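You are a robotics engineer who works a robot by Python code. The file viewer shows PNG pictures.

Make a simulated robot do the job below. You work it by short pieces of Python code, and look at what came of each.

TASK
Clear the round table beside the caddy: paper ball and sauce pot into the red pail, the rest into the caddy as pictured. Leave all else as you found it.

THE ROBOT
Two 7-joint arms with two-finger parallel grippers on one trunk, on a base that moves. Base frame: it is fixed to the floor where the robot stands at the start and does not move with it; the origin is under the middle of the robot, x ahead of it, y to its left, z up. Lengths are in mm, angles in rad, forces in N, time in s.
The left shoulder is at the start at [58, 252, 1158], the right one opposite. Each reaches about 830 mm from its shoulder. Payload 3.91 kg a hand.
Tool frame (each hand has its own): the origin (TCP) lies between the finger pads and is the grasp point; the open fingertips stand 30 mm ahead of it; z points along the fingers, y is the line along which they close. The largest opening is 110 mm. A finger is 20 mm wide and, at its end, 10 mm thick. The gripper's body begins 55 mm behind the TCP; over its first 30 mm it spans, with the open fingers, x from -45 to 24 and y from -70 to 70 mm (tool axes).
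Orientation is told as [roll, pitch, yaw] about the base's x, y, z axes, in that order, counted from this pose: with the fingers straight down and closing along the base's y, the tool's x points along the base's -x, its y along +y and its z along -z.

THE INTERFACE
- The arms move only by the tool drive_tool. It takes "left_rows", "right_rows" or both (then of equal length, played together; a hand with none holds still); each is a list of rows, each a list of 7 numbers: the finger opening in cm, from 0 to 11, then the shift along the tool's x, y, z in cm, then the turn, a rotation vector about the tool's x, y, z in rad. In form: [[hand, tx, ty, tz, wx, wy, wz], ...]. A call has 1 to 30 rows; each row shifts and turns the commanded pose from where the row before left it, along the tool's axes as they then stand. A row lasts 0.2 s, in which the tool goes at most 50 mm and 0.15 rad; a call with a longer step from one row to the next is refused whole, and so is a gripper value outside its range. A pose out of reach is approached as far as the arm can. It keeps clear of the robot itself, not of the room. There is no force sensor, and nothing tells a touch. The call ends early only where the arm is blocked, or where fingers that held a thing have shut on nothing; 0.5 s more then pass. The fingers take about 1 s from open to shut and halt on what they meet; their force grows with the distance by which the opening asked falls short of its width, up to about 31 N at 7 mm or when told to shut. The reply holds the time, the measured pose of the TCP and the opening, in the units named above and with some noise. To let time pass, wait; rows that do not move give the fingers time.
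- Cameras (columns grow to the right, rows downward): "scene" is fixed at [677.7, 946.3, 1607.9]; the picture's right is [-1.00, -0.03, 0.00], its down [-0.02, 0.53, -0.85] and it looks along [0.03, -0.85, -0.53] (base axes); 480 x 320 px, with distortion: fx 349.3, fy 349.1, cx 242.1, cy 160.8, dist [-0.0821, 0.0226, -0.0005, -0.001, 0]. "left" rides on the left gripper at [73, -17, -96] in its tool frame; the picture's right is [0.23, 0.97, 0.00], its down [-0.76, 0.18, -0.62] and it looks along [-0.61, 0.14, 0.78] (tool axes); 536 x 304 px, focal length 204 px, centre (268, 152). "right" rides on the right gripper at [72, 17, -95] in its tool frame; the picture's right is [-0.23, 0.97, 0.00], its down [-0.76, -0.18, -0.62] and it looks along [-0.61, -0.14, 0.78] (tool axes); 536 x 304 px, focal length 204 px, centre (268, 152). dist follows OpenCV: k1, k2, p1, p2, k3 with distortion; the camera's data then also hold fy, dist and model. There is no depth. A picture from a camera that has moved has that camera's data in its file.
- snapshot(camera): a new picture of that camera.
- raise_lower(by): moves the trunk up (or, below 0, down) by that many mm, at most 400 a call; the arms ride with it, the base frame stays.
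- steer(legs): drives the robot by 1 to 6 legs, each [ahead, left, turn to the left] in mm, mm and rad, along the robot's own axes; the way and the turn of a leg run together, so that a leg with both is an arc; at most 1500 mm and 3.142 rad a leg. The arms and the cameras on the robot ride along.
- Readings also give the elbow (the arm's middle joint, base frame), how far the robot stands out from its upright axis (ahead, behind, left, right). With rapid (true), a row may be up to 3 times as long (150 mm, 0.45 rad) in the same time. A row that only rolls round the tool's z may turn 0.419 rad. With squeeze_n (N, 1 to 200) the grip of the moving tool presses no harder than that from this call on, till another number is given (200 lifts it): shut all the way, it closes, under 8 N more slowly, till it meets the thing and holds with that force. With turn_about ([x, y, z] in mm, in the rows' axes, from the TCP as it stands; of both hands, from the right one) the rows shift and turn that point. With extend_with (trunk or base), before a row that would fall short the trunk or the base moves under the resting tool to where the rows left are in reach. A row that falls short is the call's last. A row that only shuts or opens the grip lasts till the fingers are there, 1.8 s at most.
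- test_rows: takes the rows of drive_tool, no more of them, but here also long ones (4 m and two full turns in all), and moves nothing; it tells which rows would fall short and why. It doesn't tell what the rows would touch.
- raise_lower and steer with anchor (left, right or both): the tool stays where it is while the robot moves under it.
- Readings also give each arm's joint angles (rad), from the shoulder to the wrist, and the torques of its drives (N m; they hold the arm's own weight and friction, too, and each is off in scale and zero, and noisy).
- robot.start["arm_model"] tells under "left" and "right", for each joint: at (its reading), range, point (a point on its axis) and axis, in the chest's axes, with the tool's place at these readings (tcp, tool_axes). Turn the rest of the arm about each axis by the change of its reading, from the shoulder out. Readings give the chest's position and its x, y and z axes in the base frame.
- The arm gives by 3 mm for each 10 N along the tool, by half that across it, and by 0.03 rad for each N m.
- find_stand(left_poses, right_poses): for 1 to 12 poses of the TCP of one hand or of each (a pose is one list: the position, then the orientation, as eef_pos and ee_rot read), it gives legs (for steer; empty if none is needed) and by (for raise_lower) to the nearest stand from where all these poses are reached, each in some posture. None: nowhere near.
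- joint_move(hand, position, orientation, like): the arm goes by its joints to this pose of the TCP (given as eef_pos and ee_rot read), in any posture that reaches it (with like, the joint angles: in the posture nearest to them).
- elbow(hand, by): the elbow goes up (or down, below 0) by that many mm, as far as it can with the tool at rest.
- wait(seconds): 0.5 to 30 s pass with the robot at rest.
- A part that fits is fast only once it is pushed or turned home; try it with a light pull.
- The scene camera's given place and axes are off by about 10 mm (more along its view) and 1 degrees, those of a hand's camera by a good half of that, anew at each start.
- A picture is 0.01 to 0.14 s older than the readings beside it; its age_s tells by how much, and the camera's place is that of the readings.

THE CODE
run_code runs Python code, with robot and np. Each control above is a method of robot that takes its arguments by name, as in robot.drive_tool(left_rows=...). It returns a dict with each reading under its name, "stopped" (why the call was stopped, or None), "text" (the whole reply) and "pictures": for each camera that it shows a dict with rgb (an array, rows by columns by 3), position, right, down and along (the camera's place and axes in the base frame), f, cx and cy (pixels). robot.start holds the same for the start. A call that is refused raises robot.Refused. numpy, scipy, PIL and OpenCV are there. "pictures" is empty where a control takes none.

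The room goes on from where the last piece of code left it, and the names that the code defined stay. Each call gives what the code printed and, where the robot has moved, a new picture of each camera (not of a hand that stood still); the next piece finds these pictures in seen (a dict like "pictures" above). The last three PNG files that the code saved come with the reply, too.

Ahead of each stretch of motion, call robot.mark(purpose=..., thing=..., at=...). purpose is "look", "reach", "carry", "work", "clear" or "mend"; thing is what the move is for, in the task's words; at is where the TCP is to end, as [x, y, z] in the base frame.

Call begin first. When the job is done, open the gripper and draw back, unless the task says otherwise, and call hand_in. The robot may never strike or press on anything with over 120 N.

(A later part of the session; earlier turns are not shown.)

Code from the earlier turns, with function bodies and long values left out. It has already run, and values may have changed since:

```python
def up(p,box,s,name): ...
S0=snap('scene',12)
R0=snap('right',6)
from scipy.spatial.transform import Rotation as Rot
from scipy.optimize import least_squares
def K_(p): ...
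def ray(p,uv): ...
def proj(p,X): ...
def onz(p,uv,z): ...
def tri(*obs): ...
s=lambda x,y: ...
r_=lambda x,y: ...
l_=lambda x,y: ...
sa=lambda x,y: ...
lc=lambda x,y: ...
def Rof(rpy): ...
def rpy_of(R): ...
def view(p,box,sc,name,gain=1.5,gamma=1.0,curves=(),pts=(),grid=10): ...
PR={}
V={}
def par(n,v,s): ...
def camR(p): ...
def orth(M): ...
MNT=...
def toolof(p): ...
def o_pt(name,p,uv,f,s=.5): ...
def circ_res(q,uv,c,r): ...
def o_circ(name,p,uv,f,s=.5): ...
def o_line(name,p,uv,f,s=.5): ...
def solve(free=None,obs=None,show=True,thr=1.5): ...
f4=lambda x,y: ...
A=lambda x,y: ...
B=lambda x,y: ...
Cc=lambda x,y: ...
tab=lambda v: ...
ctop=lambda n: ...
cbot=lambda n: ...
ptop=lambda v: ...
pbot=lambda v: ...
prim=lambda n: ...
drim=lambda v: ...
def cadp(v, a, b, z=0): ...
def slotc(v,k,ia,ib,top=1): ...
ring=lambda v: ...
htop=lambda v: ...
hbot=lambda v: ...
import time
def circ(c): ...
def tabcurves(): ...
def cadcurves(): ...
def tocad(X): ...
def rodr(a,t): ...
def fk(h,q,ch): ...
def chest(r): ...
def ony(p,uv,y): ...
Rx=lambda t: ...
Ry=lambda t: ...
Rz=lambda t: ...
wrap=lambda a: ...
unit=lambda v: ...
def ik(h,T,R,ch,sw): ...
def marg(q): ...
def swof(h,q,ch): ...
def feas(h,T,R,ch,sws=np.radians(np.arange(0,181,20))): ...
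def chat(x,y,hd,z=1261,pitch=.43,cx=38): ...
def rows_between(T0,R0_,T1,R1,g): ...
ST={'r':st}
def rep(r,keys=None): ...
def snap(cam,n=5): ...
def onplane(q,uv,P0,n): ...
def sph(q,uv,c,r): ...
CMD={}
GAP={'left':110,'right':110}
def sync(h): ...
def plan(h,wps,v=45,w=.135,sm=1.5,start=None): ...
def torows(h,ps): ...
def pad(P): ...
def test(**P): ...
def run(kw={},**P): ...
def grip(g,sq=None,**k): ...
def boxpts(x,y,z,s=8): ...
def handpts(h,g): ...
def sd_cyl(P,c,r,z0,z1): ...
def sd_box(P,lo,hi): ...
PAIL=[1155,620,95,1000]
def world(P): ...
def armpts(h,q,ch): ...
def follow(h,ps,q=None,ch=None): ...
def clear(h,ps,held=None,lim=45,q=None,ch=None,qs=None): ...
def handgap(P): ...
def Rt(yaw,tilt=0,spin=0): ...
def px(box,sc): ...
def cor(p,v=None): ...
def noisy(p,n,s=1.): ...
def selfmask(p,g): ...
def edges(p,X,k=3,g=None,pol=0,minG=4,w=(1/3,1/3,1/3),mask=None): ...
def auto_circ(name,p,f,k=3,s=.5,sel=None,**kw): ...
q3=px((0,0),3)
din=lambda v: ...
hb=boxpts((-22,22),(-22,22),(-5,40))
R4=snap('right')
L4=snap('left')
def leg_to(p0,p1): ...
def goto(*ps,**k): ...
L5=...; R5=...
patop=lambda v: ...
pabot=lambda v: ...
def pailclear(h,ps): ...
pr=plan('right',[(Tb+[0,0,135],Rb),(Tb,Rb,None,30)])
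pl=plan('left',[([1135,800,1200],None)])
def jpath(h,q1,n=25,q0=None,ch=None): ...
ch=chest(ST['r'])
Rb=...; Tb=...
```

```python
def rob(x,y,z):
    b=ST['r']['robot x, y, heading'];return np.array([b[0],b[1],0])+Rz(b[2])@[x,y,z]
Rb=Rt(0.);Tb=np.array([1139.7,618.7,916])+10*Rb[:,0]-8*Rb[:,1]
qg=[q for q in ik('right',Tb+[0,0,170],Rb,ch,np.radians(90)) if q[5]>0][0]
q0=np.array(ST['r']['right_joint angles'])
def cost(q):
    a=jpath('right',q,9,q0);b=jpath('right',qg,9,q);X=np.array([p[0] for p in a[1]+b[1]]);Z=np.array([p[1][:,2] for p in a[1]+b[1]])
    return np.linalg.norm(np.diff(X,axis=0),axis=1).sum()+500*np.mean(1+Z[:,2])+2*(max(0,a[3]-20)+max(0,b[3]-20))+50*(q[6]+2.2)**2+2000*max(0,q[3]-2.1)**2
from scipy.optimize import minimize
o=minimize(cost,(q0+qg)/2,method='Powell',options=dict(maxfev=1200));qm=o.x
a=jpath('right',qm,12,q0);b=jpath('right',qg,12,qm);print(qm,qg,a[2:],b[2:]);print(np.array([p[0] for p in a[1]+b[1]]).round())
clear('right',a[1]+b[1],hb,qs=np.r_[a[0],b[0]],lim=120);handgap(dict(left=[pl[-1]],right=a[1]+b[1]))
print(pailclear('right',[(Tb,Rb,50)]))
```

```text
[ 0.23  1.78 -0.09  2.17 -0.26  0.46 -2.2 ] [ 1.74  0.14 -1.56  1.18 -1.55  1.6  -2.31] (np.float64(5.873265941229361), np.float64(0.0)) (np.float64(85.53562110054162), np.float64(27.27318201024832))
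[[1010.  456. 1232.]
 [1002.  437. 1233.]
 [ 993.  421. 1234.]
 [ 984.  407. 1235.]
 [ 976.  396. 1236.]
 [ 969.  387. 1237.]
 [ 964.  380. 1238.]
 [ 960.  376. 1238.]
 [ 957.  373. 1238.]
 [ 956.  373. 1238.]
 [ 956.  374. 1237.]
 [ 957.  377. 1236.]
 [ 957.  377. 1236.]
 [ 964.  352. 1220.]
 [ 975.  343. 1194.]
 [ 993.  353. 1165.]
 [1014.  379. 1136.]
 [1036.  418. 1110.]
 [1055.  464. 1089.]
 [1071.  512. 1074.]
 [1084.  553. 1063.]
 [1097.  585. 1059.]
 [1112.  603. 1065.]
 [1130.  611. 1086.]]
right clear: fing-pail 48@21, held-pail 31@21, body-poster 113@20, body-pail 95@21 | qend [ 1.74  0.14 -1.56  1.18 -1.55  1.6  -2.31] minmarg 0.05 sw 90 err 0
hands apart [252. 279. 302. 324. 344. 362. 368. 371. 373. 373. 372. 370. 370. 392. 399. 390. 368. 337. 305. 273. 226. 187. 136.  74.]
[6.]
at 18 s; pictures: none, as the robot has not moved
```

```python
def jmove(h,q):
    T,R,_,_=fk(h,q,chest(ST['r']));r=rep(robot.joint_move(hand=h,position=T.tolist(),orientation=rpy_of(R).tolist(),like=np.array(q).tolist()));CMD[h]=(T,R);return r
def jto(h,T,R,q):
    r=rep(robot.joint_move(hand=h,position=np.array(T).tolist(),orientation=rpy_of(R).tolist(),like=np.array(q).tolist()));CMD[h]=(np.array(T,float),R);return r
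Rb=Rt(-.6);Tb=np.array([1160,595,931.])
qg=[q for q in ik('right',Tb+[-10,0,170],Rb,ch,np.radians(90)) if q[5]>0][0]
b=jpath('right',qg,12,qm);print(b[2:]);clear('right',b[1],hb,qs=b[0],lim=100);print(pailclear('right',[(Tb,Rb,50)]))
pl=plan('left',[([1135,800,1170],Rt(-.5))]);handgap(dict(left=[pl[-1]],right=b[1]+[(Tb,Rb,50)]))
if test(left=pl):
    r=run(left=pl);r=jmove('right',qm);r=jto('right',Tb+[-10,0,170],Rb,qg)
```

```text
(np.float64(95.83661276627593), np.float64(37.89633997346664))
right clear: fing-pail 51@9, held-pail 34@9 | qend [ 1.77  0.12 -1.55  1.05 -1.54  1.62 -1.81] minmarg 0.34 sw 90 err 0
[8.]
hands apart [369. 392. 399. 389. 364. 329. 292. 260. 207. 152. 103.  64. 115.]
rows 4 every row is in reach
t 19.4 stopped None
left [1136.2, 801.1, 1171.1] [-0.003, -0.004, -0.5] gap 42.8 q [ 1.93  0.57 -1.58  1.54 -1.39  1.68 -2.45] elb [ 997. 1075. 1321.] sw 93
right [1012.7, 456.1, 1231.3] [-0.001, -0.001, -0.206] gap 35.2 q [-0.7   2.52  1.07  1.72 -1.01  1.47 -2.22] elb [ 760.  277. 1435.] sw 116
base [623.6, 736.4, -0.208] chest [610.6, 738.6, 1260.1] [0.9693, -0.2006, -0.1419] travel [-510.0, 5.0] out [541.0, 280.0, 472.0, 503.0]
{"left joints allow a turn about the tool's z of": [0.524, -5.76]}
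t 22.4 stopped None
left [1136.1, 801.0, 1171.1] [-0.002, -0.001, -0.496] gap 42.8 q [ 1.94  0.56 -1.59  1.55 -1.38  1.68 -2.45] elb [ 996. 1075. 1323.] sw 93
right [958.9, 376.6, 1238.0] [1.213, 0.574, -0.971] gap 35.2 q [ 0.27  1.75 -0.12  2.17 -0.34  0.47 -2.13] elb [ 533.  163. 1315.] sw 98
base [623.6, 736.5, -0.208] chest [611.1, 738.6, 1259.7] [0.969, -0.2005, -0.1443] travel [-510.0, 5.0] out [541.0, 280.0, 473.0, 653.0]
Traceback (most recent call last):
  File "code23", line 11, in <module>
    r=run(left=pl);r=jmove('right',qm);r=jto('right',Tb+[-10,0,170],Rb,qg)
                                         ~~~^^^^^^^^^^^^^^^^^^^^^^^^^^^^^^
  File "code23", line 5, in jto
    r=rep(robot.joint_move(hand=h,position=np.array(T).tolist(),orientation=rpy_of(R).tolist(),like=np.array(q).tolist()));CMD[h]=(np.array(T,float),R);return r
          ~~~~~~~~~~~~~~~~^^^^^^^^^^^^^^^^^^^^^^^^^^^^^^^^^^^^^^^^^^^^^^^^^^^^^^^^^^^^^^^^^^^^^^^^^^^^^^^^^^^^^^^^^^^^^^^
Refused: it found no way there; nothing moved
at 22 s; pictures: scene, right, left
```

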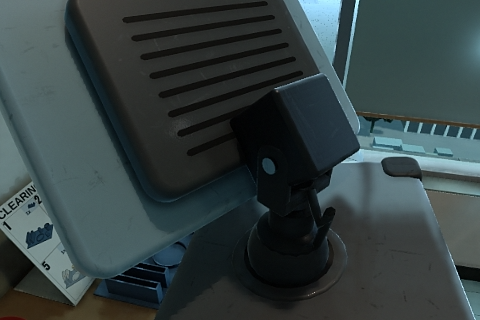

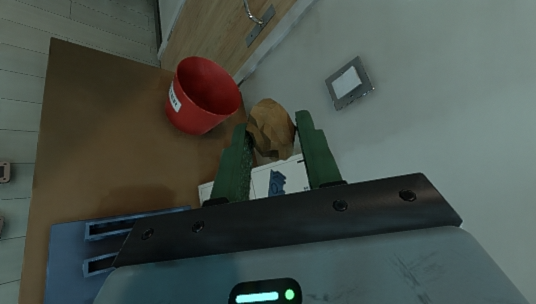

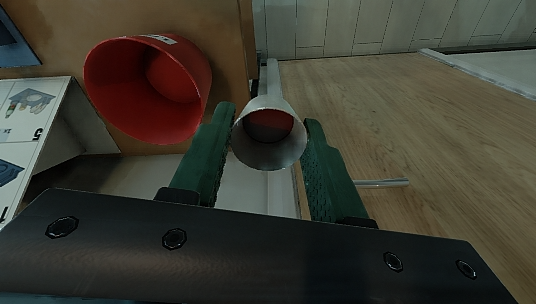

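```python
sync('right');ch=chest(ST['r'])
b=jpath('right',qg,12);print(b[2:]);print(np.array([p[0] for p in b[1]]).round())
pr=plan('right',[(b[1][2][0],b[1][2][1]),(b[1][5][0],b[1][5][1]),(Tb+[-10,0,125],Rb),(Tb,Rb,None,30)])
test(right=pr);print(clear('right',pr,hb));handgap(dict(left=[pl[-1]],right=pr))
```

```text
(np.float64(93.02735281925816), np.float64(36.16492514674496))
[[ 958.  374. 1238.]
 [ 969.  347. 1221.]
 [ 984.  337. 1195.]
 [1005.  345. 1165.]
 [1029.  370. 1135.]
 [1053.  408. 1110.]
 [1075.  453. 1089.]
 [1093.  499. 1074.]
 [1108.  539. 1065.]
 [1121.  569. 1064.]
 [1135.  587. 1074.]
 [1152.  594. 1100.]]
rows 20 every row is in reach
right clear: held-pail -62@18, fing-pail -62@18, body-pail -6@19, held-trolley 38@19 | qend [-1.15  2.57  1.04  1.3  -1.32  1.05 -1.68] minmarg 0.00 sw 115 err 259
[[ 0.16  1.7  -0.03  2.13 -0.35  0.5  -2.15]
 [-0.3   1.71  0.32  2.   -0.14  0.57 -2.41]
 [-0.6   1.87  0.47  1.9   0.14  0.64 -2.69]
 [-0.81  2.02  0.58  1.79  0.26  0.7  -2.81]
 [-0.94  2.16  0.63  1.69  0.29  0.75 -2.84]
 [-0.93  2.28  0.61  1.66  0.26  0.74 -2.81]
 [-0.89  2.39  0.56  1.64  0.21  0.71 -2.76]
 [-0.86  2.51  0.53  1.62  0.15  0.69 -2.7 ]
 [-0.89  2.57  0.62  1.59 -0.09  0.68 -2.49]
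 [-1.    2.57  0.83  1.54 -0.52  0.75 -2.15]
 [-1.15  2.57  1.11  1.48 -0.91  0.92 -1.89]
 [-1.15  2.57  1.17  1.43 -1.04  1.03 -1.82]
 [-1.15  2.57  1.21  1.38 -1.15  1.13 -1.77]
 [-1.15  2.57  1.24  1.35 -1.24  1.23 -1.72]
 [-1.15  2.57  1.24  1.33 -1.3   1.3  -1.7 ]
 [-1.15  2.57  1.2   1.32 -1.32  1.26 -1.69]
 [-1.15  2.57  1.15  1.32 -1.32  1.2  -1.69]
 [-1.15  2.57  1.1   1.31 -1.32  1.13 -1.69]
 [-1.15  2.57  1.05  1.3  -1.32  1.07 -1.68]
 [-1.15  2.57  1.04  1.3  -1.32  1.05 -1.68]]
hands apart [375. 386. 370. 345. 324. 308. 293. 280. 250. 218. 187. 156. 127. 104.  76.  67.  72.  88. 107. 115.]
at 22 s; pictures: scene
```

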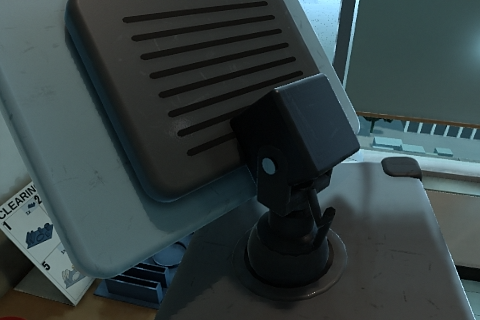

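```python
fold=[(round(np.degrees(s)),q) for s in np.radians(np.arange(0,200,5)) for q in ik('right',Tb,Rb,ch,s) if q[1]>1.57];print(fold)
if not fold:
    r=run(right=pr)
```

```text
[]
!! time: 25.7
left_eef_pos: [1135.8, 801.0, 1170.7]
left_ee_rot: [-0.002, -0.001, -0.496]
left_finger_gap: 42.8
left_joint angles: [1.939, 0.565, -1.592, 1.545, -1.382, 1.674, -2.449]
left_joint torques: [17.88, -0.57, 8.82, -1.39, 0.06, 0.14, -0.28]
left_elbow: [995.6, 1074.8, 1323.0]
right_eef_pos: [1100.7, 505.0, 1083.9]
right_ee_rot: [0.541, 0.325, -0.757]
right_finger_gap: 18.5
right_joint angles: [1.288, 0.621, -0.967, 1.545, -1.527, 1.417, -1.707]
right_joint torques: [19.35, 2.64, 8.31, 2.66, 0.4, -0.43, 0.22]
right_elbow: [805.5, 266.0, 1152.6]
right joints allow a turn about the tool's z of: [4.712, -1.222]
trunk travel left (down, up): [-510.0, 5.0]
robot x, y, heading: [623.6, 736.4, -0.208]
stands out: [564.0, 280.0, 473.0, 506.0]
chest position: [610.6, 738.8, 1260.2]
chest axes: [[0.9694, -0.2006, -0.1416], [0.2026, 0.9793, -0.0001], [0.1387, -0.0286, 0.9899]]
stopped in row 11 (right hand): the held thing left the tool; the commanded pose is now the measured one
t 25.7 stopped stopped in row 11 (right hand): the held thing left the tool; the commanded pose is now the measured one
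left [1135.8, 801.0, 1170.7] [-0.002, -0.001, -0.496] gap 42.8 q [ 1.94  0.56 -1.59  1.54 -1.38  1.67 -2.45] elb [ 996. 1075. 1323.] sw 93
right [1100.7, 505.0, 1083.9] [0.541, 0.325, -0.757] gap 18.5 q [ 1.29  0.62 -0.97  1.54 -1.53  1.42 -1.71] elb [ 806.  266. 1153.] sw 62
base [623.6, 736.4, -0.208] chest [610.6, 738.8, 1260.2] [0.9694, -0.2006, -0.1416] travel [-510.0, 5.0] out [564.0, 280.0, 473.0, 506.0]
{"right joints allow a turn about the tool's z of": [4.712, -1.222], 'stopped in row 11 (right hand)': 'the held thing left the tool; the commanded pose is now the measured one'}
at 26 s; pictures: scene, right
```

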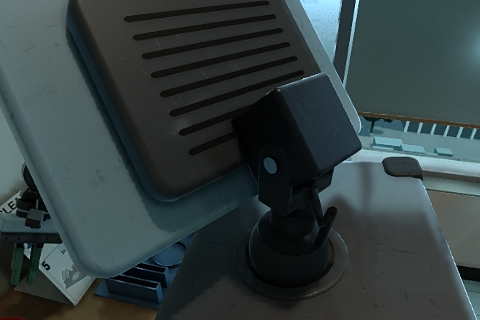

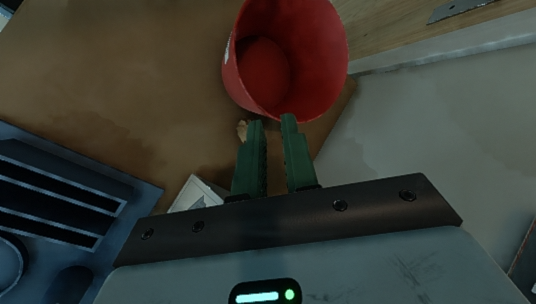

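```python
R6=snap('right');L6=snap('left');S6=snap('scene');CMD['right']=toolof(R6)
view(cor(L6),(0,0,300,200),5,'b.png',gain=2,curves=[circ(patop(V)),circ(pabot(V))])
view(cor(R6),(0,0,400,304),4,'c.png',gain=1.8,curves=cadcurves()+[circ(patop(V)),circ(pabot(V))])
view(cor(S6),(0,160,160,320),7,'a.png',gain=2.5)
```

```text
at 26 s; pictures: b.png, c.png, a.png
```

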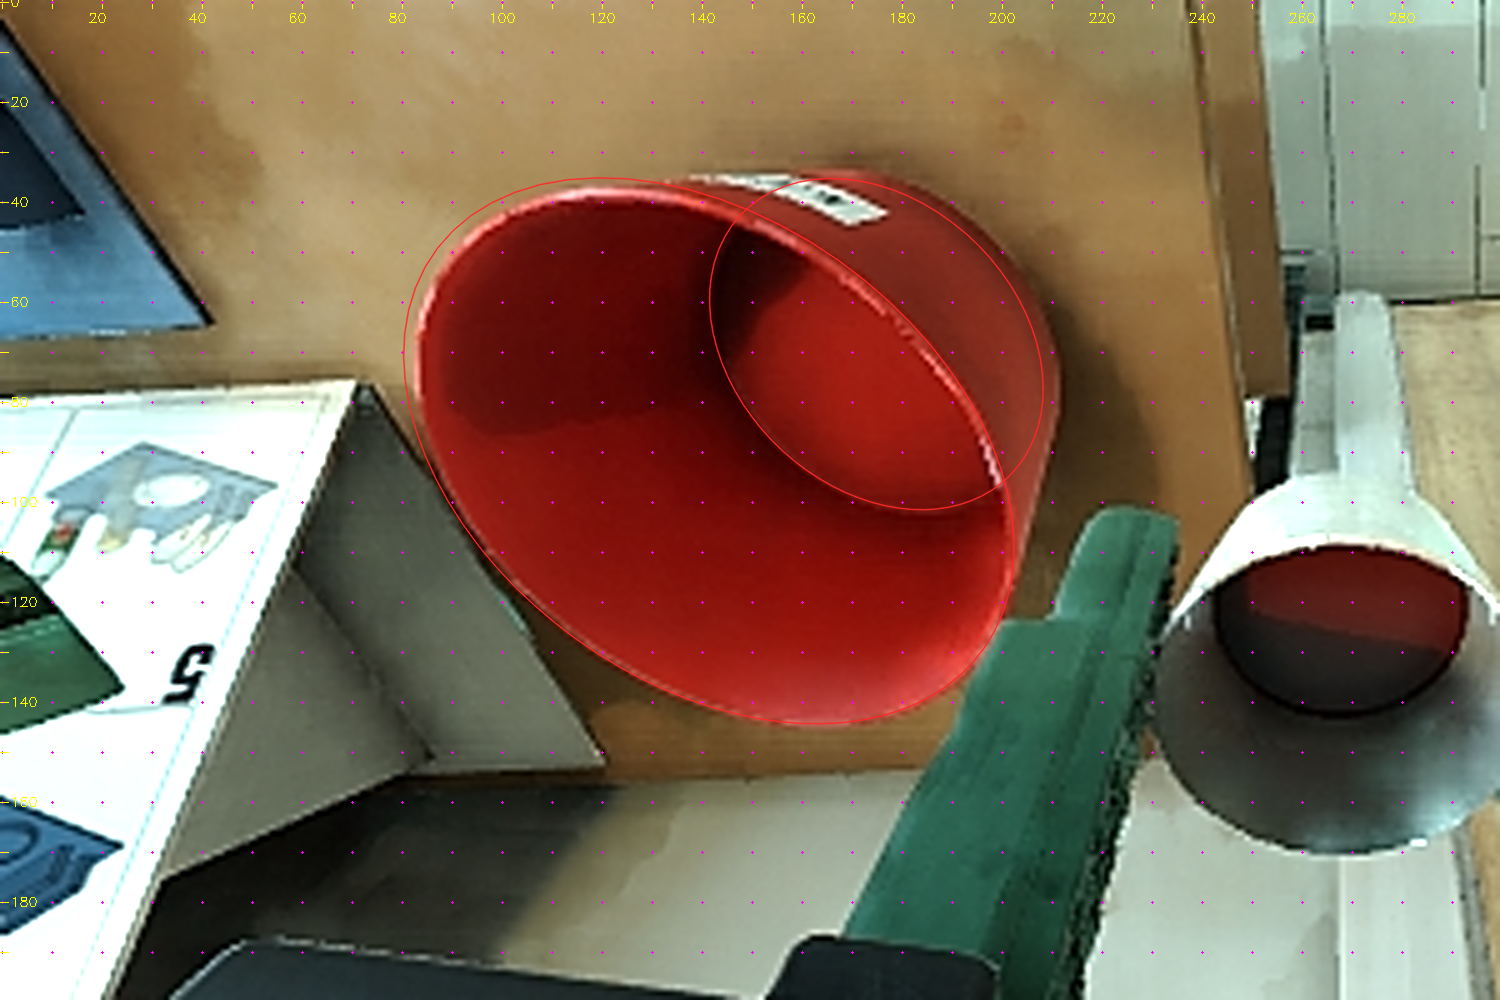

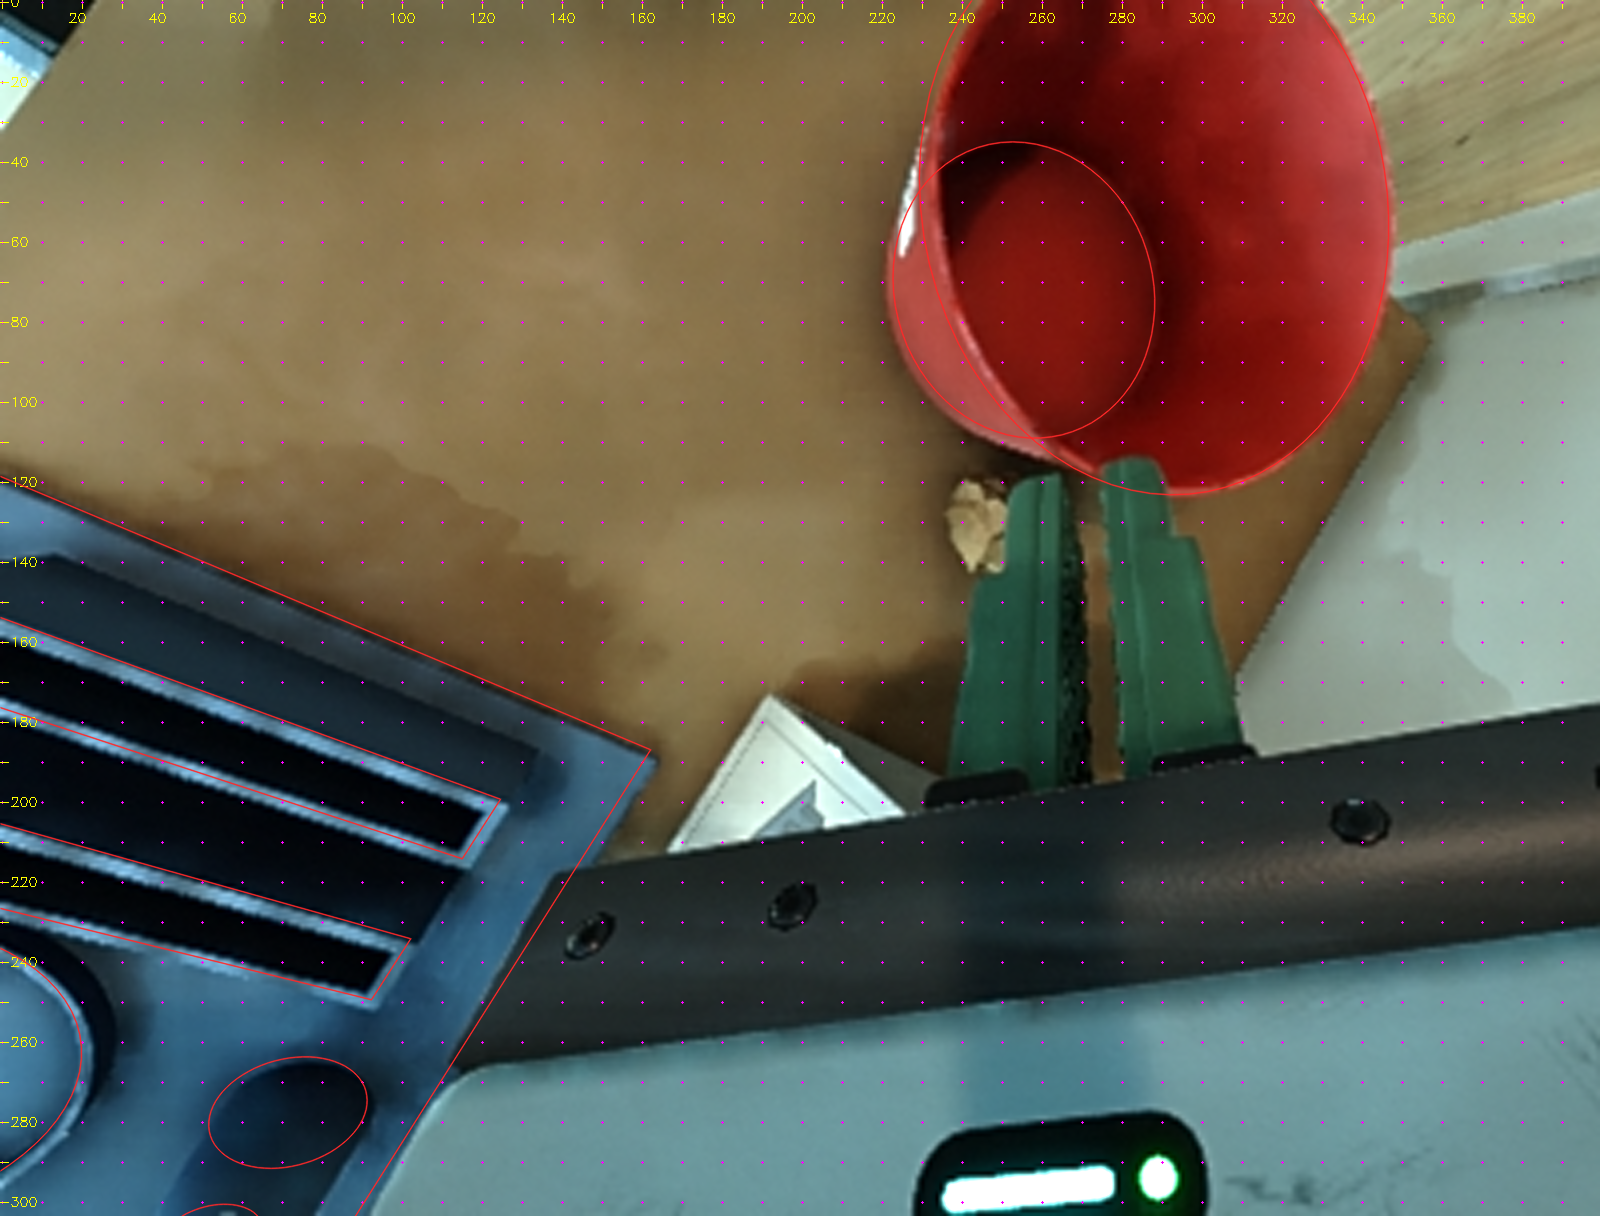

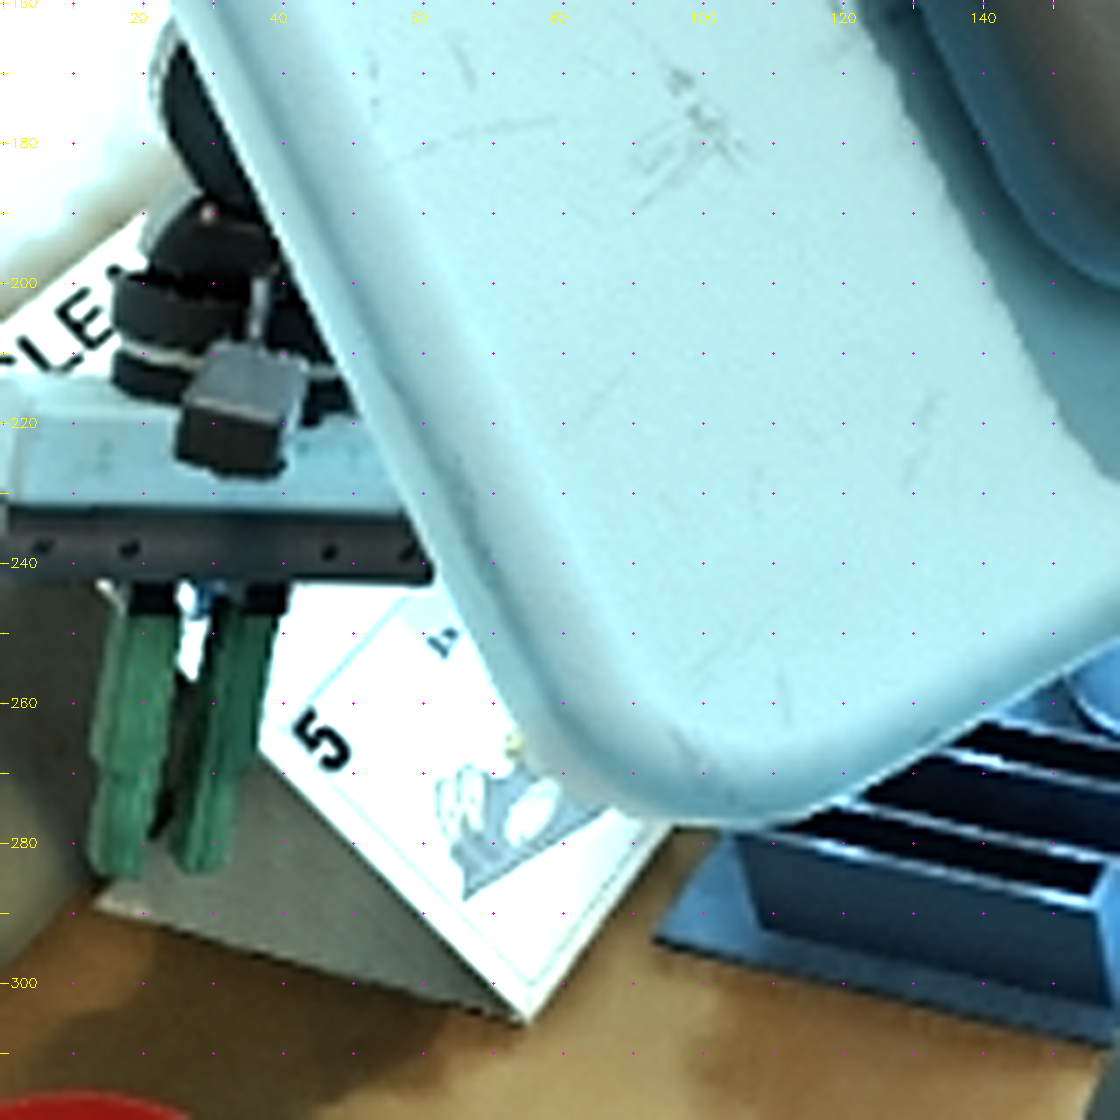

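```python
q=cor(R6);f=px((0,0),4);e=f([(945,520),(952,486),(972,478),(1005,481),(955,548),(972,572),(1000,574)])
x=least_squares(lambda x:np.r_[sph(q,e,x[:3],x[3]),(x[2]-868)/2,(x[3]-20)/1.5],[1150,520,868,20]);bc=x.x[:3];print(x.x,tocad(bc),tocad([*PAIL[:2],850]))
CAMB={h:boxpts((-17,17),(-17,17),(-32,4))@MNT[h][1].T+MNT[h][0] for h in MNT}
def handpts(h,g):
    f=np.r_[boxpts((-10,10),(g/2,g/2+10),(2,30),5),boxpts((-11,11),(g/2,g/2+14),(-42,2))];f=np.r_[f,f*[1,-1,1]]
    w=max(59,g/2+16)
    b=np.r_[boxpts((-13,13),(-g/2-16,g/2+16),(-55,-42)),boxpts((-45,24),(-w,w),(-105,-55)),boxpts((-45,42),(-45,45),(-200,-105),12),boxpts((30,80),(-20,20),(-135,-115),12),CAMB[h]]
    return f,b
res=[];ch=chest(ST['r'])
for yaw in np.arange(-.2,1.3,.2):
  for tilt in(.3,.45,.6,.75):
    for ty in np.arange(-2.2,1.4,.2):
        R_=Rt(yaw,tilt,ty-yaw);T_=bc-R_[:,2]*17
        fp,bp=handpts('right',62);P=np.r_[fp,bp]@R_.T+T_;W=world(P)
        Q=[q for q in ik('right',T_,R_,ch,1.2) if q[5]>0]
        if Q and W['trolley'].min()>-3: res.append((min(W['poster'].min(),pailclear('right',[(T_,R_,62)])[0]),W['trolley'].min(),yaw,tilt,ty,marg(Q[0]),Rot.from_matrix(R_.T@CMD['right'][1]).magnitude()))
res.sort(reverse=True);print(np.array(res[:25]))
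```

```text
[1152.52  518.67  868.27   20.77] [488.49 285.74  15.52] [583.56 252.09  -2.75]
[[ 9.   -0.56  1.2   0.3  -2.    0.73  1.19]
 [ 9.   -1.54  1.2   0.3  -1.8   0.73  1.  ]
 [ 9.   -1.54  1.    0.3  -2.    0.76  1.17]
 [ 4.   -0.54  1.2   0.45  1.2   0.73  2.06]
 [ 4.   -0.86  1.    0.6   1.    0.54  1.9 ]
 [ 2.97 -1.57  1.2   0.45 -2.    0.79  1.15]
 [ 2.06 -1.57  1.    0.45 -2.2   0.83  1.33]
 [ 0.    0.14  1.2   0.3   1.2   0.64  2.07]
 [ 0.    0.14  1.    0.3   1.    0.39  1.89]
 [ 0.    0.14  0.8   0.3   0.8   0.13  1.72]
 [ 0.    0.14  0.4   0.3   0.4   0.1   1.39]
 [ 0.    0.14  0.2   0.3   0.2   0.34  1.24]
 [ 0.    0.14  0.    0.3   0.    0.58  1.1 ]
 [ 0.    0.14 -0.2   0.3  -0.2   0.55  0.98]
 [ 0.   -0.54  1.    0.45  1.    0.44  1.9 ]
 [ 0.   -0.54  0.8   0.45  0.8   0.15  1.73]
 [ 0.   -0.54  0.4   0.45  0.4   0.15  1.42]
 [ 0.   -0.54  0.2   0.45  0.2   0.43  1.29]
 [ 0.   -0.54  0.    0.45  0.    0.44  1.16]
 [ 0.   -0.54 -0.2   0.45 -0.2   0.37  1.06]
 [ 0.   -0.56  1.    0.3  -2.2   0.76  1.37]
 [ 0.   -0.81  0.2   0.75  0.2   0.19  1.41]
 [ 0.   -0.81  0.    0.75  0.    0.05  1.32]
 [ 0.   -0.81  0.8   0.75  0.8   0.29  1.78]
 [ 0.   -0.81  0.4   0.75  0.4   0.27  1.52]]
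at 26 s; pictures: none, as the robot has not moved
```

```python
f6=px((30,0),6)
for nm,ob in dict(topR=[(cor(S0),(95.5,133)),(cor(R5),f6((355,1433)))],topL=[(cor(L5),q3((37,515))),(cor(R0),Cc(862,1323))],botL=[(cor(L5),q3((331,39))),(cor(R5),f6((1441,487)))]).items():
    X,e=tri(*ob);print(nm,tocad(X),e)
res=[]
for yaw in np.arange(0,1.9,.15):
  for tilt in(.3,.4,.5,.6,.75,.9):
    for sp in(-np.pi-.3,-np.pi,-np.pi+.3,-.3,0,.3):
        R_=Rt(yaw,tilt,sp);T_=bc-R_[:,2]*14
        fp,bp=handpts('right',60);P=np.r_[fp,bp]@R_.T+T_;W=world(P)
        Q=[q for q in ik('right',T_,R_,ch,1.1) if q[5]>0]
        if Q: res.append((min(W['poster'].min(),pailclear('right',[(T_,R_,60)])[0]),W['poster'].min(),W['slot1'].min(),W['trolley'].min(),yaw,tilt,sp,marg(Q[0]),Rot.from_matrix(R_.T@CMD['right'][1]).magnitude()))
res.sort(reverse=True);print(np.array(res[:20]))
```

```text
topR [-24.01 375.54 267.98] [array([-0.5, -0.3]), array([-0.3, -0.9])]
topL [380.64 393.7  260.84] [array([-0.1,  0.1]), array([-0., -0.])]
botL [379.68 245.8    0.91] [array([ 0.1, -0.3]), array([-0. ,  0.3])]
[[ 16.    32.92 107.72  -6.08   1.5    0.3   -2.84   0.65   0.61]
 [ 16.    24.71 114.55  -6.08   1.65   0.3   -2.84   0.62   0.52]
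 [ 15.    17.8  111.31  -7.54   1.65   0.4   -2.84   0.62   0.48]
 [ 15.    17.38 102.33  -7.54   1.5    0.4   -2.84   0.67   0.57]
 [ 14.    31.69 103.89  -6.08   1.35   0.3   -2.84   0.68   0.72]
 [ 14.    17.17 123.29  -6.08   1.8    0.3   -2.84   0.57   0.45]
 [ 14.    16.98  96.45  -7.54   1.35   0.4   -2.84   0.71   0.69]
 [ 13.    32.11 113.04  -2.72   1.8    0.3   -3.14   0.57   0.66]
 [ 12.    17.78  97.35  -7.54   1.05   0.4   -2.84   0.77   0.95]
 [ 12.    17.02  94.61  -7.54   1.2    0.4   -2.84   0.75   0.82]
 [ 11.    29.2  103.81  -6.08   1.2    0.3   -2.84   0.71   0.85]
 [ 11.    13.26 104.42  -7.54   0.9    0.4   -2.84   0.79   1.09]
 [ 11.    11.99 110.53  -3.11   1.8    0.4   -3.14   0.56   0.64]
 [ 10.46  10.46  54.68  -8.77   1.05   0.5    0.3    0.81   2.24]
 [ 10.41  10.41 105.38  -3.11   1.2    0.4   -3.14   0.75   1.11]
 [ 10.    26.89 108.85  -2.72   1.65   0.3   -3.14   0.62   0.76]
 [ 10.    13.43  35.51  -9.75   0.9    0.6    0.3    0.7    2.12]
 [  9.13   9.13 121.16  -7.54   1.8    0.4   -2.84   0.56   0.41]
 [  8.96   8.96  85.86  -8.77   1.05   0.5   -2.84   0.81   0.93]
 [  8.7    8.7  101.26  -3.11   1.35   0.4   -3.14   0.71   0.98]]
at 26 s; pictures: none, as the robot has not moved
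```

```python
import inspect
_w=world
def world(P):
    D=_w(P);x,y,z,t=V['cad'];d=P-[x,y,z];Q=np.c_[-d[:,0]*np.sin(t)+d[:,1]*np.cos(t),d[:,0]*np.cos(t)+d[:,1]*np.sin(t),d[:,2]]
    a=.51;Q2=np.c_[Q[:,0],(Q[:,1]-243)*np.cos(a)-Q[:,2]*np.sin(a),(Q[:,1]-243)*np.sin(a)+Q[:,2]*np.cos(a)];D['poster']=sd_box(Q2,[-43,0,0],[382,5,302])
    D['trolley']=sd_box(Q,[-45,-28,-850],[720,445,-3]);return D
Rg=Rt(1.7,.3,-np.pi+.08);Tg=bc-Rg[:,2]*16
robot.mark(purpose='mend',thing='paper ball',at=Tg.tolist())
GAP['right']=16
pr=plan('right',[(Tg-Rg[:,2]*150,Rg,62),(Tg-Rg[:,2]*70,Rg,62,35)]);full=pr+plan('right',[(Tg,)],v=15,start=pr[-1])
ok=test(right=full);clear('right',full);print(pailclear('right',full))
if ok:
    r=run(right=pr);R7=snap('right');R7['g']=62
    view(cor(R7),(130,0,430,220),5,'c.png',gain=1.8,curves=[circ(patop(V)),circ(pabot(V))],pts=[bc])
```

```text
rows 16 every row is in reach
right clear: body-poster 18@10, fing-pail 8@15, arm-poster 7@15, body-pail 6@15, fing-trolley 1@15 | qend [ 1.26  0.22 -1.23  0.8  -1.75  1.37 -1.5 ] minmarg 0.41 sw 68 err 0
[80. 74. 67. 59. 56. 52. 44. 40. 38. 38. 36. 32. 29. 27. 18. 15.]
t 28.7 stopped None
left [1135.7, 800.9, 1171.1] [0.0, -0.001, -0.496] gap 42.8 q [ 1.94  0.56 -1.59  1.54 -1.38  1.67 -2.45] elb [ 996. 1075. 1323.] sw 93
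right [1155.5, 494.8, 951.8] [0.023, 0.3, -1.36] gap 61.8 q [ 1.35  0.3  -1.2   0.93 -1.71  1.49 -1.43] elb [ 867.  355. 1149.] sw 68
base [623.6, 736.5, -0.208] chest [610.5, 738.7, 1260.2] [0.9694, -0.2006, -0.1413] travel [-510.0, 5.0] out [643.0, 280.0, 472.0, 403.0]
{"right joints allow a turn about the tool's z of": [4.538, -1.571]}
at 29 s; pictures: scene, right, c.png
```

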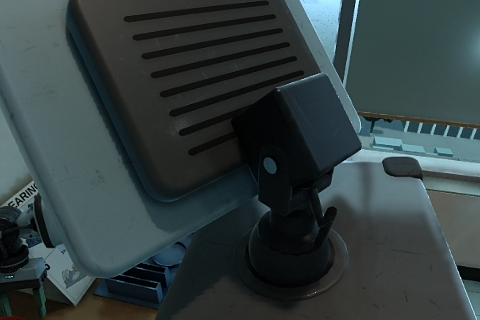

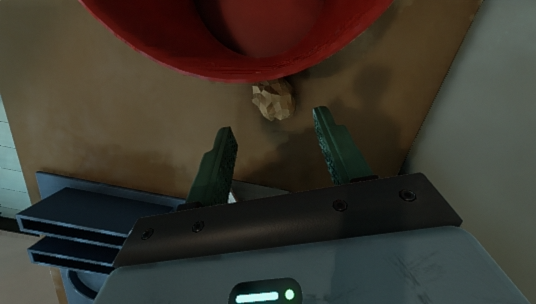

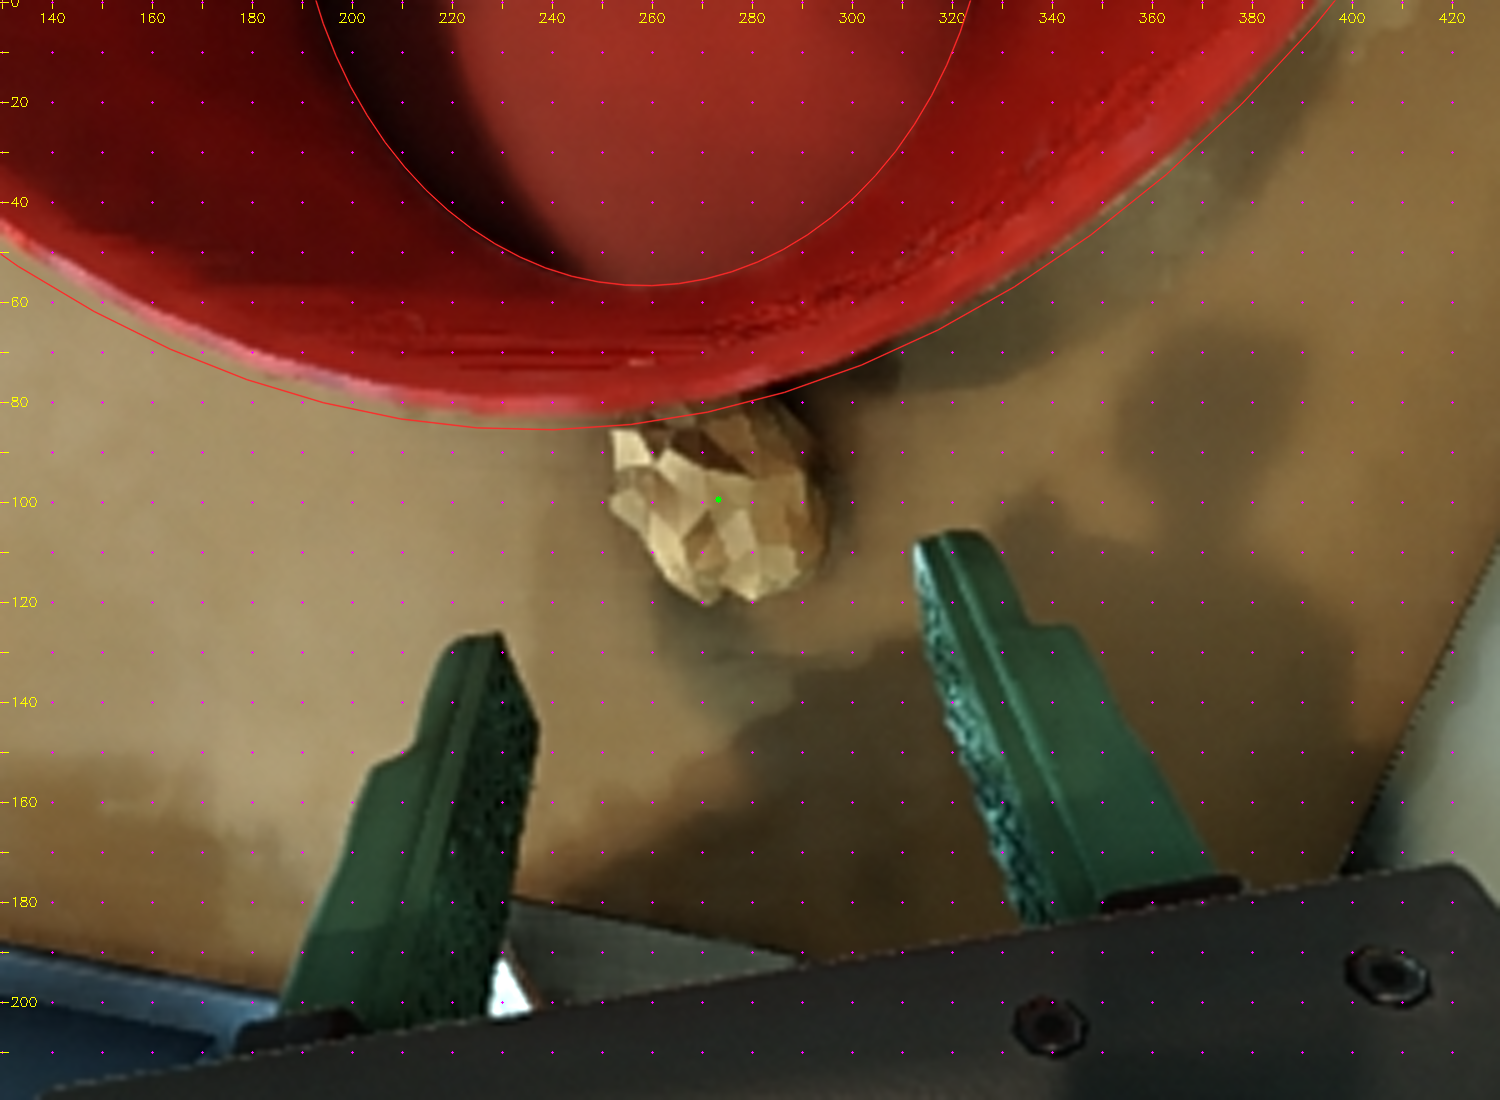

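```python
noisy(R6,'R6');noisy(R7,'R7');noisy(L6,'L6');R6['g']=14
f=px((0,0),4)
o_pt('c2R6',R6,f((656,760)),lambda v:cadp(v,*v['cadd']));o_pt('c2R5',R5,f6((1312,456)),lambda v:cadp(v,*v['cadd']));o_pt('c0R5',R5,f6((101,13)),lambda v:cadp(v,0,0));o_pt('c2L6',L6,px((0,0),5)((210,323)),lambda v:cadp(v,*v['cadd']))
for nm,p,ff,c in(('R6',R6,f,{(1,1,1):(508,806),(1,0,1):(468,868),(0,1,1):(414,947),(0,0,1):(374,1010)}),('R5',R5,f6,{(1,1,1):(1237,405),(1,0,1):(1171,421),(0,1,1):(1096,440),(0,0,1):(1036,454)})):
    for ix,u in c.items(): o_pt(f'sl{nm}{ix}',p,ff(u),lambda v,ix=ix:slotc(v,*ix))
o_pt('slR6b',R6,f((541,752)),lambda v:slotc(v,1,1,1,0),1)
o_line('ceR6',R6,f([(5,486),(300,612)]),lambda v:(cadp(v,v['cadd'][0],0),cadp(v,*v['cadd'])))
o_circ('ringR5',R5,f6([(515,80),(545,185),(630,278),(745,313),(820,272),(842,185),(810,75),(745,5)]),ring)
o_circ('holdR5',R5,f6([(384,505),(400,467),(445,453),(530,482),(592,548),(603,600),(580,637),(530,643),(450,610),(400,555)]),htop)
o_circ('holdR5b',R5,f6([(520,407),(600,435),(655,490),(668,530)]),hbot)
par('pegt',[14],4)
pegtop=lambda k:(lambda v:[*cadp(v,*v['peg'][2*k:2*k+2],v['peg'][4]),v['pegt'][0]]);pegbot=lambda k:(lambda v:[*cadp(v,*v['peg'][2*k:2*k+2]),v['peg'][5]])
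o_circ('pegtR50',R5,f6([(184,165),(205,149),(250,170),(277,220),(258,242),(210,218)]),pegtop(0));o_circ('pegtR51',R5,f6([(779,490),(800,467),(835,482),(850,515),(828,538),(793,523)]),pegtop(1))
o_circ('pegbR50',R5,f6([(320,89),(375,113),(415,160),(426,205)]),pegbot(0));o_circ('pegbR51',R5,f6([(850,393),(895,408),(925,450),(926,480)]),pegbot(1))
view(cor(R7),(0,150,200,304),8,'c.png',gain=2.2,curves=[])
```

```text
at 29 s; pictures: c.png
```

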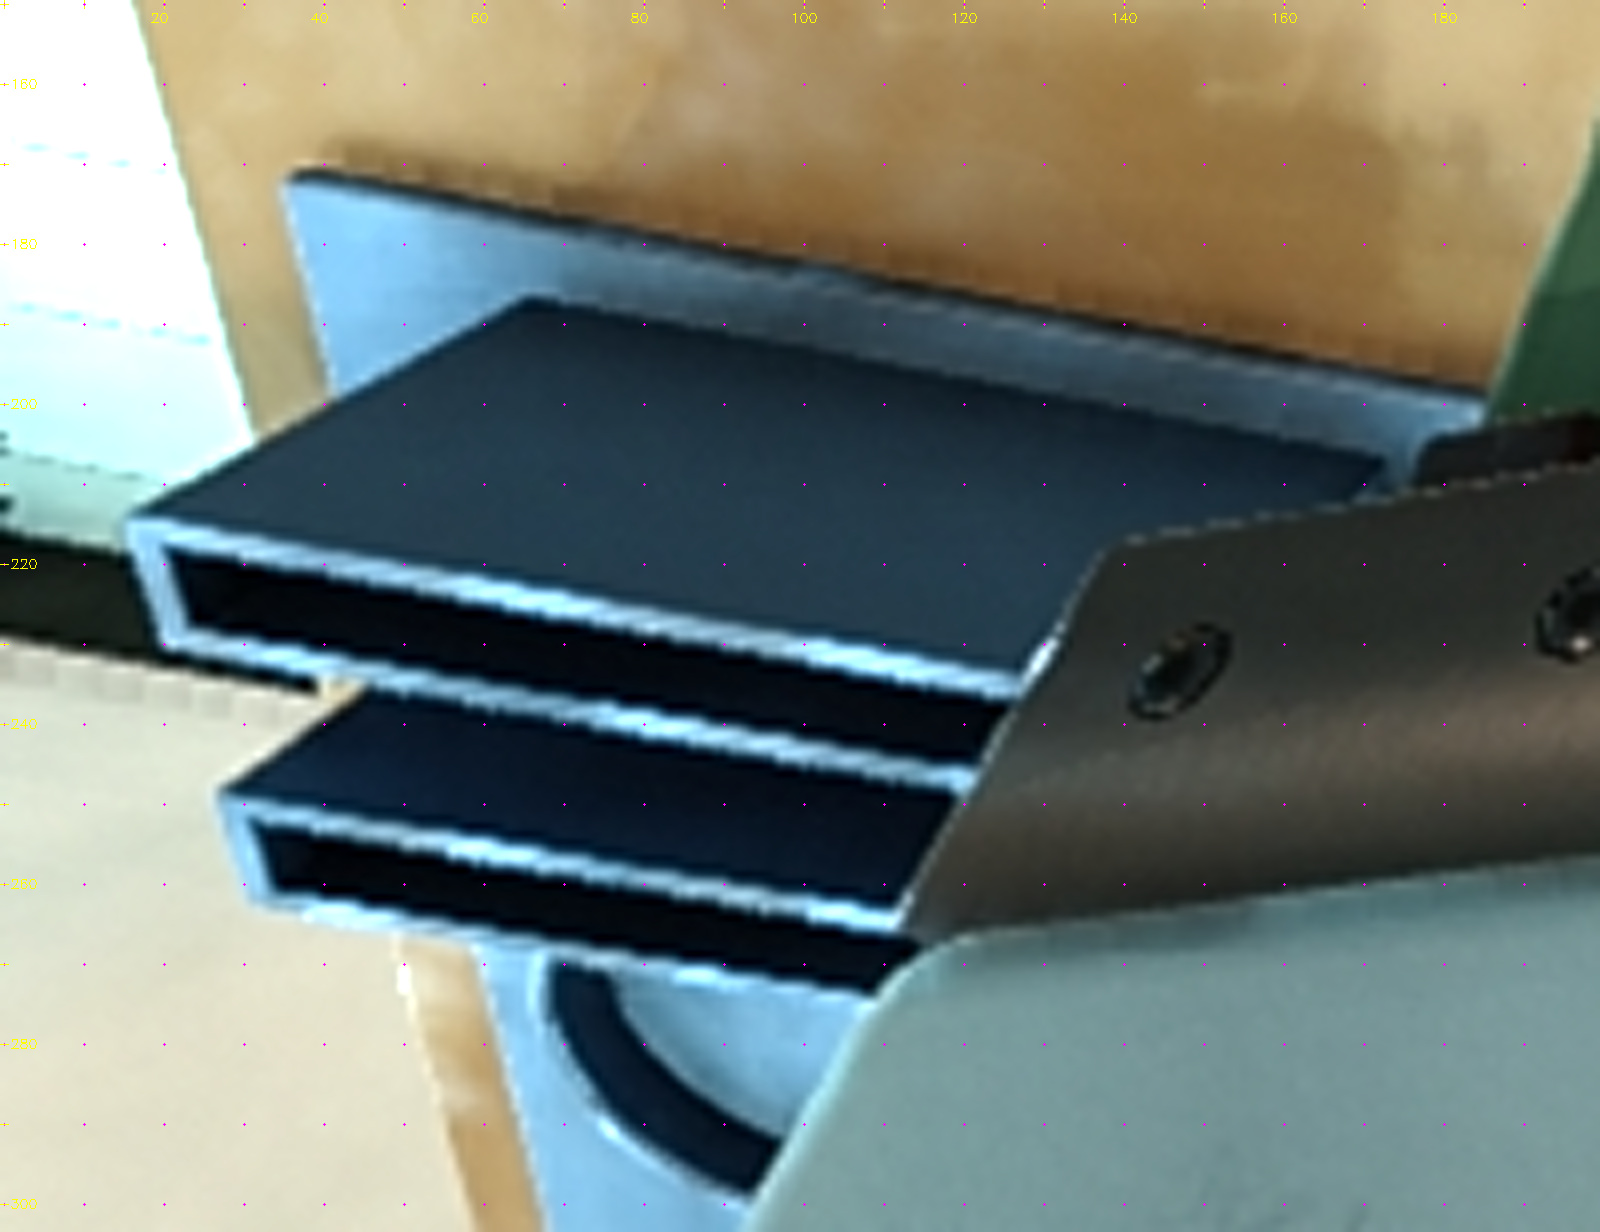

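```python
f=px((0,150),8)
for ix,u in {(1,1,0):(124,518),(1,0,0):(160,648),(0,1,0):(215,791),(0,0,0):(250,903),(1,1,0,0):(525,297),(1,1,1,0):(1390,458)}.items(): o_pt(f'slR7{ix}',R7,f(u),lambda v,ix=ix:slotc(v,*ix))
o_pt('c1R7',R7,f((279,181)),lambda v:cadp(v,v['cadd'][0],0))
par('wall',[3],1)
def sloti(v,k,ia,ib): s_=v['slot'];w=v['wall'][0];return cadp(v,s_[k]+(ia-.5)*(s_[4]-2*w),s_[2+ib]+w*(1-2*ib),s_[5])
for ix,u in {(1,1,0):(161,542),(1,0,0):(189,634),(0,1,0):(246,814),(0,0,0):(271,890)}.items(): o_pt(f'sliR7{ix}',R7,f(u),lambda v,ix=ix:sloti(v,*ix))
for n in('pl1','pl2'): auto_circ(n+'R4',R4,prim(n),4,pol=-1,minG=8)
auto_circ('pl1L4',L4,prim('pl1'),4,pol=-1,minG=8);auto_circ('cupAtR4',R4,ctop('cupA'),6,s=.7,pol=-1,w=(1,0,-1),minG=8);auto_circ('tabR4',R4,tab,3,s=.8)
for nm,p in(('L',L5),('R',R5),('R6',R6),('R7',R7),('L6',L6)): print(len(auto_circ('pail'+nm,p,patop,5,s=.7,pol=-1,w=(1,-1,0),minG=12,g=p.get('g',43))),end=' ')
t=time.time();solve(show=[k for k in PR if k not in('st','bolt')]);print(time.time()-t)
```

```text
52 63 37 19 49 scene [1.8699, 0.8492, -10.4935, 0.004, 0.0274, 0.0063] +- [2.957, 2.495, 1.493, 0.002, 0.003, 0.002]
left [0.2181, -0.9297, 13.2457, 0.0046, -0.0025, 0.0111] +- [0.261, 0.552, 0.875, 0.002, 0.001, 0.001]
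right [-4.2584, -1.0882, -13.1189, 0.0014, 0.0013, 0.0095] +- [0.263, 0.566, 0.947, 0.002, 0.001, 0.001]
fing [9.6, 55.3, 29.4] +- [0.2, 0.3, 0.8]
tab [534.2, -287.2, 1068.1, 298.6] +- [0.8, 0.7, 1.0, 0.6]
cupA [485.7, -66.9] +- [0.6, 0.5]
cupB [420.0, -421.8] +- [0.8, 0.8]
pot [586.3, -64.9] +- [0.7, 0.5]
pl1 [652.4, -224.0] +- [0.8, 0.5]
pl2 [589.5, -403.4] +- [0.8, 0.7]
dish [427.9, -210.4] +- [0.6, 0.5]
bot [737.1, -403.4] +- [1.6, 5.6]
cup [28.9, 24.0, 84.7] +- [0.1, 0.2, 0.5]
potd [21.8, 16.9, 28.2] +- [0.2, 0.4, 0.7]
pld [65.1, 10.9] +- [0.2, 0.6]
dishd [67.0, 16.6] +- [0.3, 0.6]
cad [771.96, 101.167, 851.944, -0.218] +- [0.98, 1.292, 1.279, 0.002]
cadd [337.2, 218.1] +- [1.2, 1.0]
ring [163.5, 73.5, 10.8, 50.0] +- [1.2, 0.8, 1.1, 0.4]
slot [263.0, 312.7, 38.2, 180.2, 22.2, 55.6] +- [1.2, 1.2, 0.7, 0.8, 0.4, 0.5]
hold [46.5, 170.0, 53.9, 35.4] +- [1.3, 0.8, 1.1, 0.3]
peg [46.1, 54.2, 168.5, 179.1, 54.4, 22.1] +- [1.3, 0.7, 1.3, 0.8, 1.1, 0.5]
botd [29.0, 165.9, 14.2] +- [1.4, 2.1, 2.8]
n_L0 [-0.8, 0.4, 0.9, -0.0, -0.0, 0.0] +- [0.6, 0.5, 0.6, 0.0, 0.0, 0.0]
n_R0 [-0.4, -1.0, -0.5, -0.0, -0.0, 0.0] +- [0.7, 0.7, 0.7, 0.0, 0.0, 0.0]
n_L2 [-0.6, 0.0, 0.0, -0.0, 0.0, -0.0] +- [0.6, 0.6, 0.6, 0.0, 0.0, 0.0]
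n_R2 [0.8, 1.0, -0.0, -0.0, 0.0, -0.0] +- [0.8, 0.7, 0.6, 0.0, 0.0, 0.0]
n_L3 [-0.8, 0.0, 0.1, 0.0, -0.0, -0.0] +- [0.5, 0.5, 0.6, 0.0, 0.0, 0.0]
n_R3 [-0.1, -0.8, -0.2, 0.0, 0.0, 0.0] +- [0.5, 0.5, 0.5, 0.0, 0.0, 0.0]
din [48.5, 17.1] +- [0.2, 0.6]
n_L5 [1.0, -0.1, -0.3, 0.0, 0.0, 0.0] +- [0.9, 0.8, 0.9, 0.0, 0.0, 0.0]
n_R5 [0.4, 0.8, -0.3, -0.0, -0.0, -0.0] +- [0.8, 0.8, 0.7, 0.0, 0.0, 0.0]
n_R4 [1.2, 0.1, -1.3, 0.0, 0.0, 0.0] +- [0.7, 0.6, 0.6, 0.0, 0.0, 0.0]
n_L4 [0.1, 0.0, 0.0, -0.0, -0.0, -0.0] +- [0.8, 0.7, 0.8, 0.0, 0.0, 0.0]
pail [1140.5, 619.0, 976.2, 80.5, 61.3] +- [0.7, 0.7, 1.2, 0.3, 0.7]
n_R6 [-1.0, -0.3, 0.5, 0.0, -0.0, -0.0] +- [0.8, 0.7, 0.7, 0.0, 0.0, 0.0]
n_R7 [0.4, 1.1, 0.4, 0.0, 0.0, 0.0] +- [0.7, 0.7, 0.7, 0.0, 0.0, 0.0]
n_L6 [-0.2, -0.2, -0.3, 0.0, -0.0, -0.0] +- [0.9, 0.8, 0.8, 0.0, 0.0, 0.0]
pegt [12.2] +- [0.3]
wall [3.5] +- [0.3]
{'dishL': 1.6, 'ceL': 1.8, 'dinR3': 1.8, 'dinR2': 2.1, 'holdR5b': 1.6}
13.616547346115112
at 29 s; pictures: none, as the robot has not moved
```

```python
PAIL[:]=[1140.5,619,82,978]
e7=px((130,0),5)([(610,430),(607,505),(655,572),(703,606),(757,602),(810,572),(830,520),(815,445),(780,397)])
x=least_squares(lambda x:np.r_[sph(cor(R6),e,x[:3],x[3]),sph(cor(R7),e7,x[:3],x[3]),(x[2]-866)/2],[1150,520,868,20]);bc=x.x[:3];print(x.x)
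Tg=np.array([*bc[:2],868])-Rg[:,2]*16
pr=plan('right',[(Tg,)],v=22);clear('right',pr);print(pailclear('right',pr))
if test(right=pr):
    r=run(right=pr)
    if not r['bad']: r=grip(dict(right=0),sq=16)
R8=snap('right');view(cor(R8),(160,40,380,220),5,'c.png',gain=1.8,pts=[bc])
```

```text
[1111.88 2064.49  867.17 1532.95]
right clear: fing-pail -63@6, body-poster 28@0, body-pail -2@10, arm-poster 27@0, arm-pail -76@21, arm-trolley -21@21, arm-table -7@34, arm-cupA -38@34, arm-dish -18@34 | qend [ 1.95 -0.4   2.57  2.51  2.86 -2.01 -3.  ] minmarg 0.00 sw -130 err 1832
[  31.   14.    0.    0.    4.    6.    7.    0.    0.    0.    1.    3.    0.   20.   40.   61.   81.  101.  122.  142.  163.  184.  204.  225.  246.  266.
  287.  308.  328.  349.  369.  390.  411.  432.  452.  473.  494.  516.  537.  558.  579.  601.  622.  643.  665.  686.  708.  729.  751.  772.  794.  816.
  837.  859.  881.  902.  924.  946.  967.  989. 1011. 1033. 1054. 1076. 1098. 1120. 1141. 1163. 1185. 1207. 1229. 1248. 1256.]
rows 73 right hand would fall short: row 7, 8, 9, 10, 11, 12, 13, 14, 15, 16, 17, 18, 19, 20, 21, 22, 23, 24, 25, 26, 27, 28, 29, 30 (row 7: the arm would meet the robot's body; short by 59.0 mm and 0.0 rad; no clear posture reaches the last pose from here; with extend_with the robot looks for a place from which the rows are in reach)
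at 29 s; pictures: scene, c.png
```

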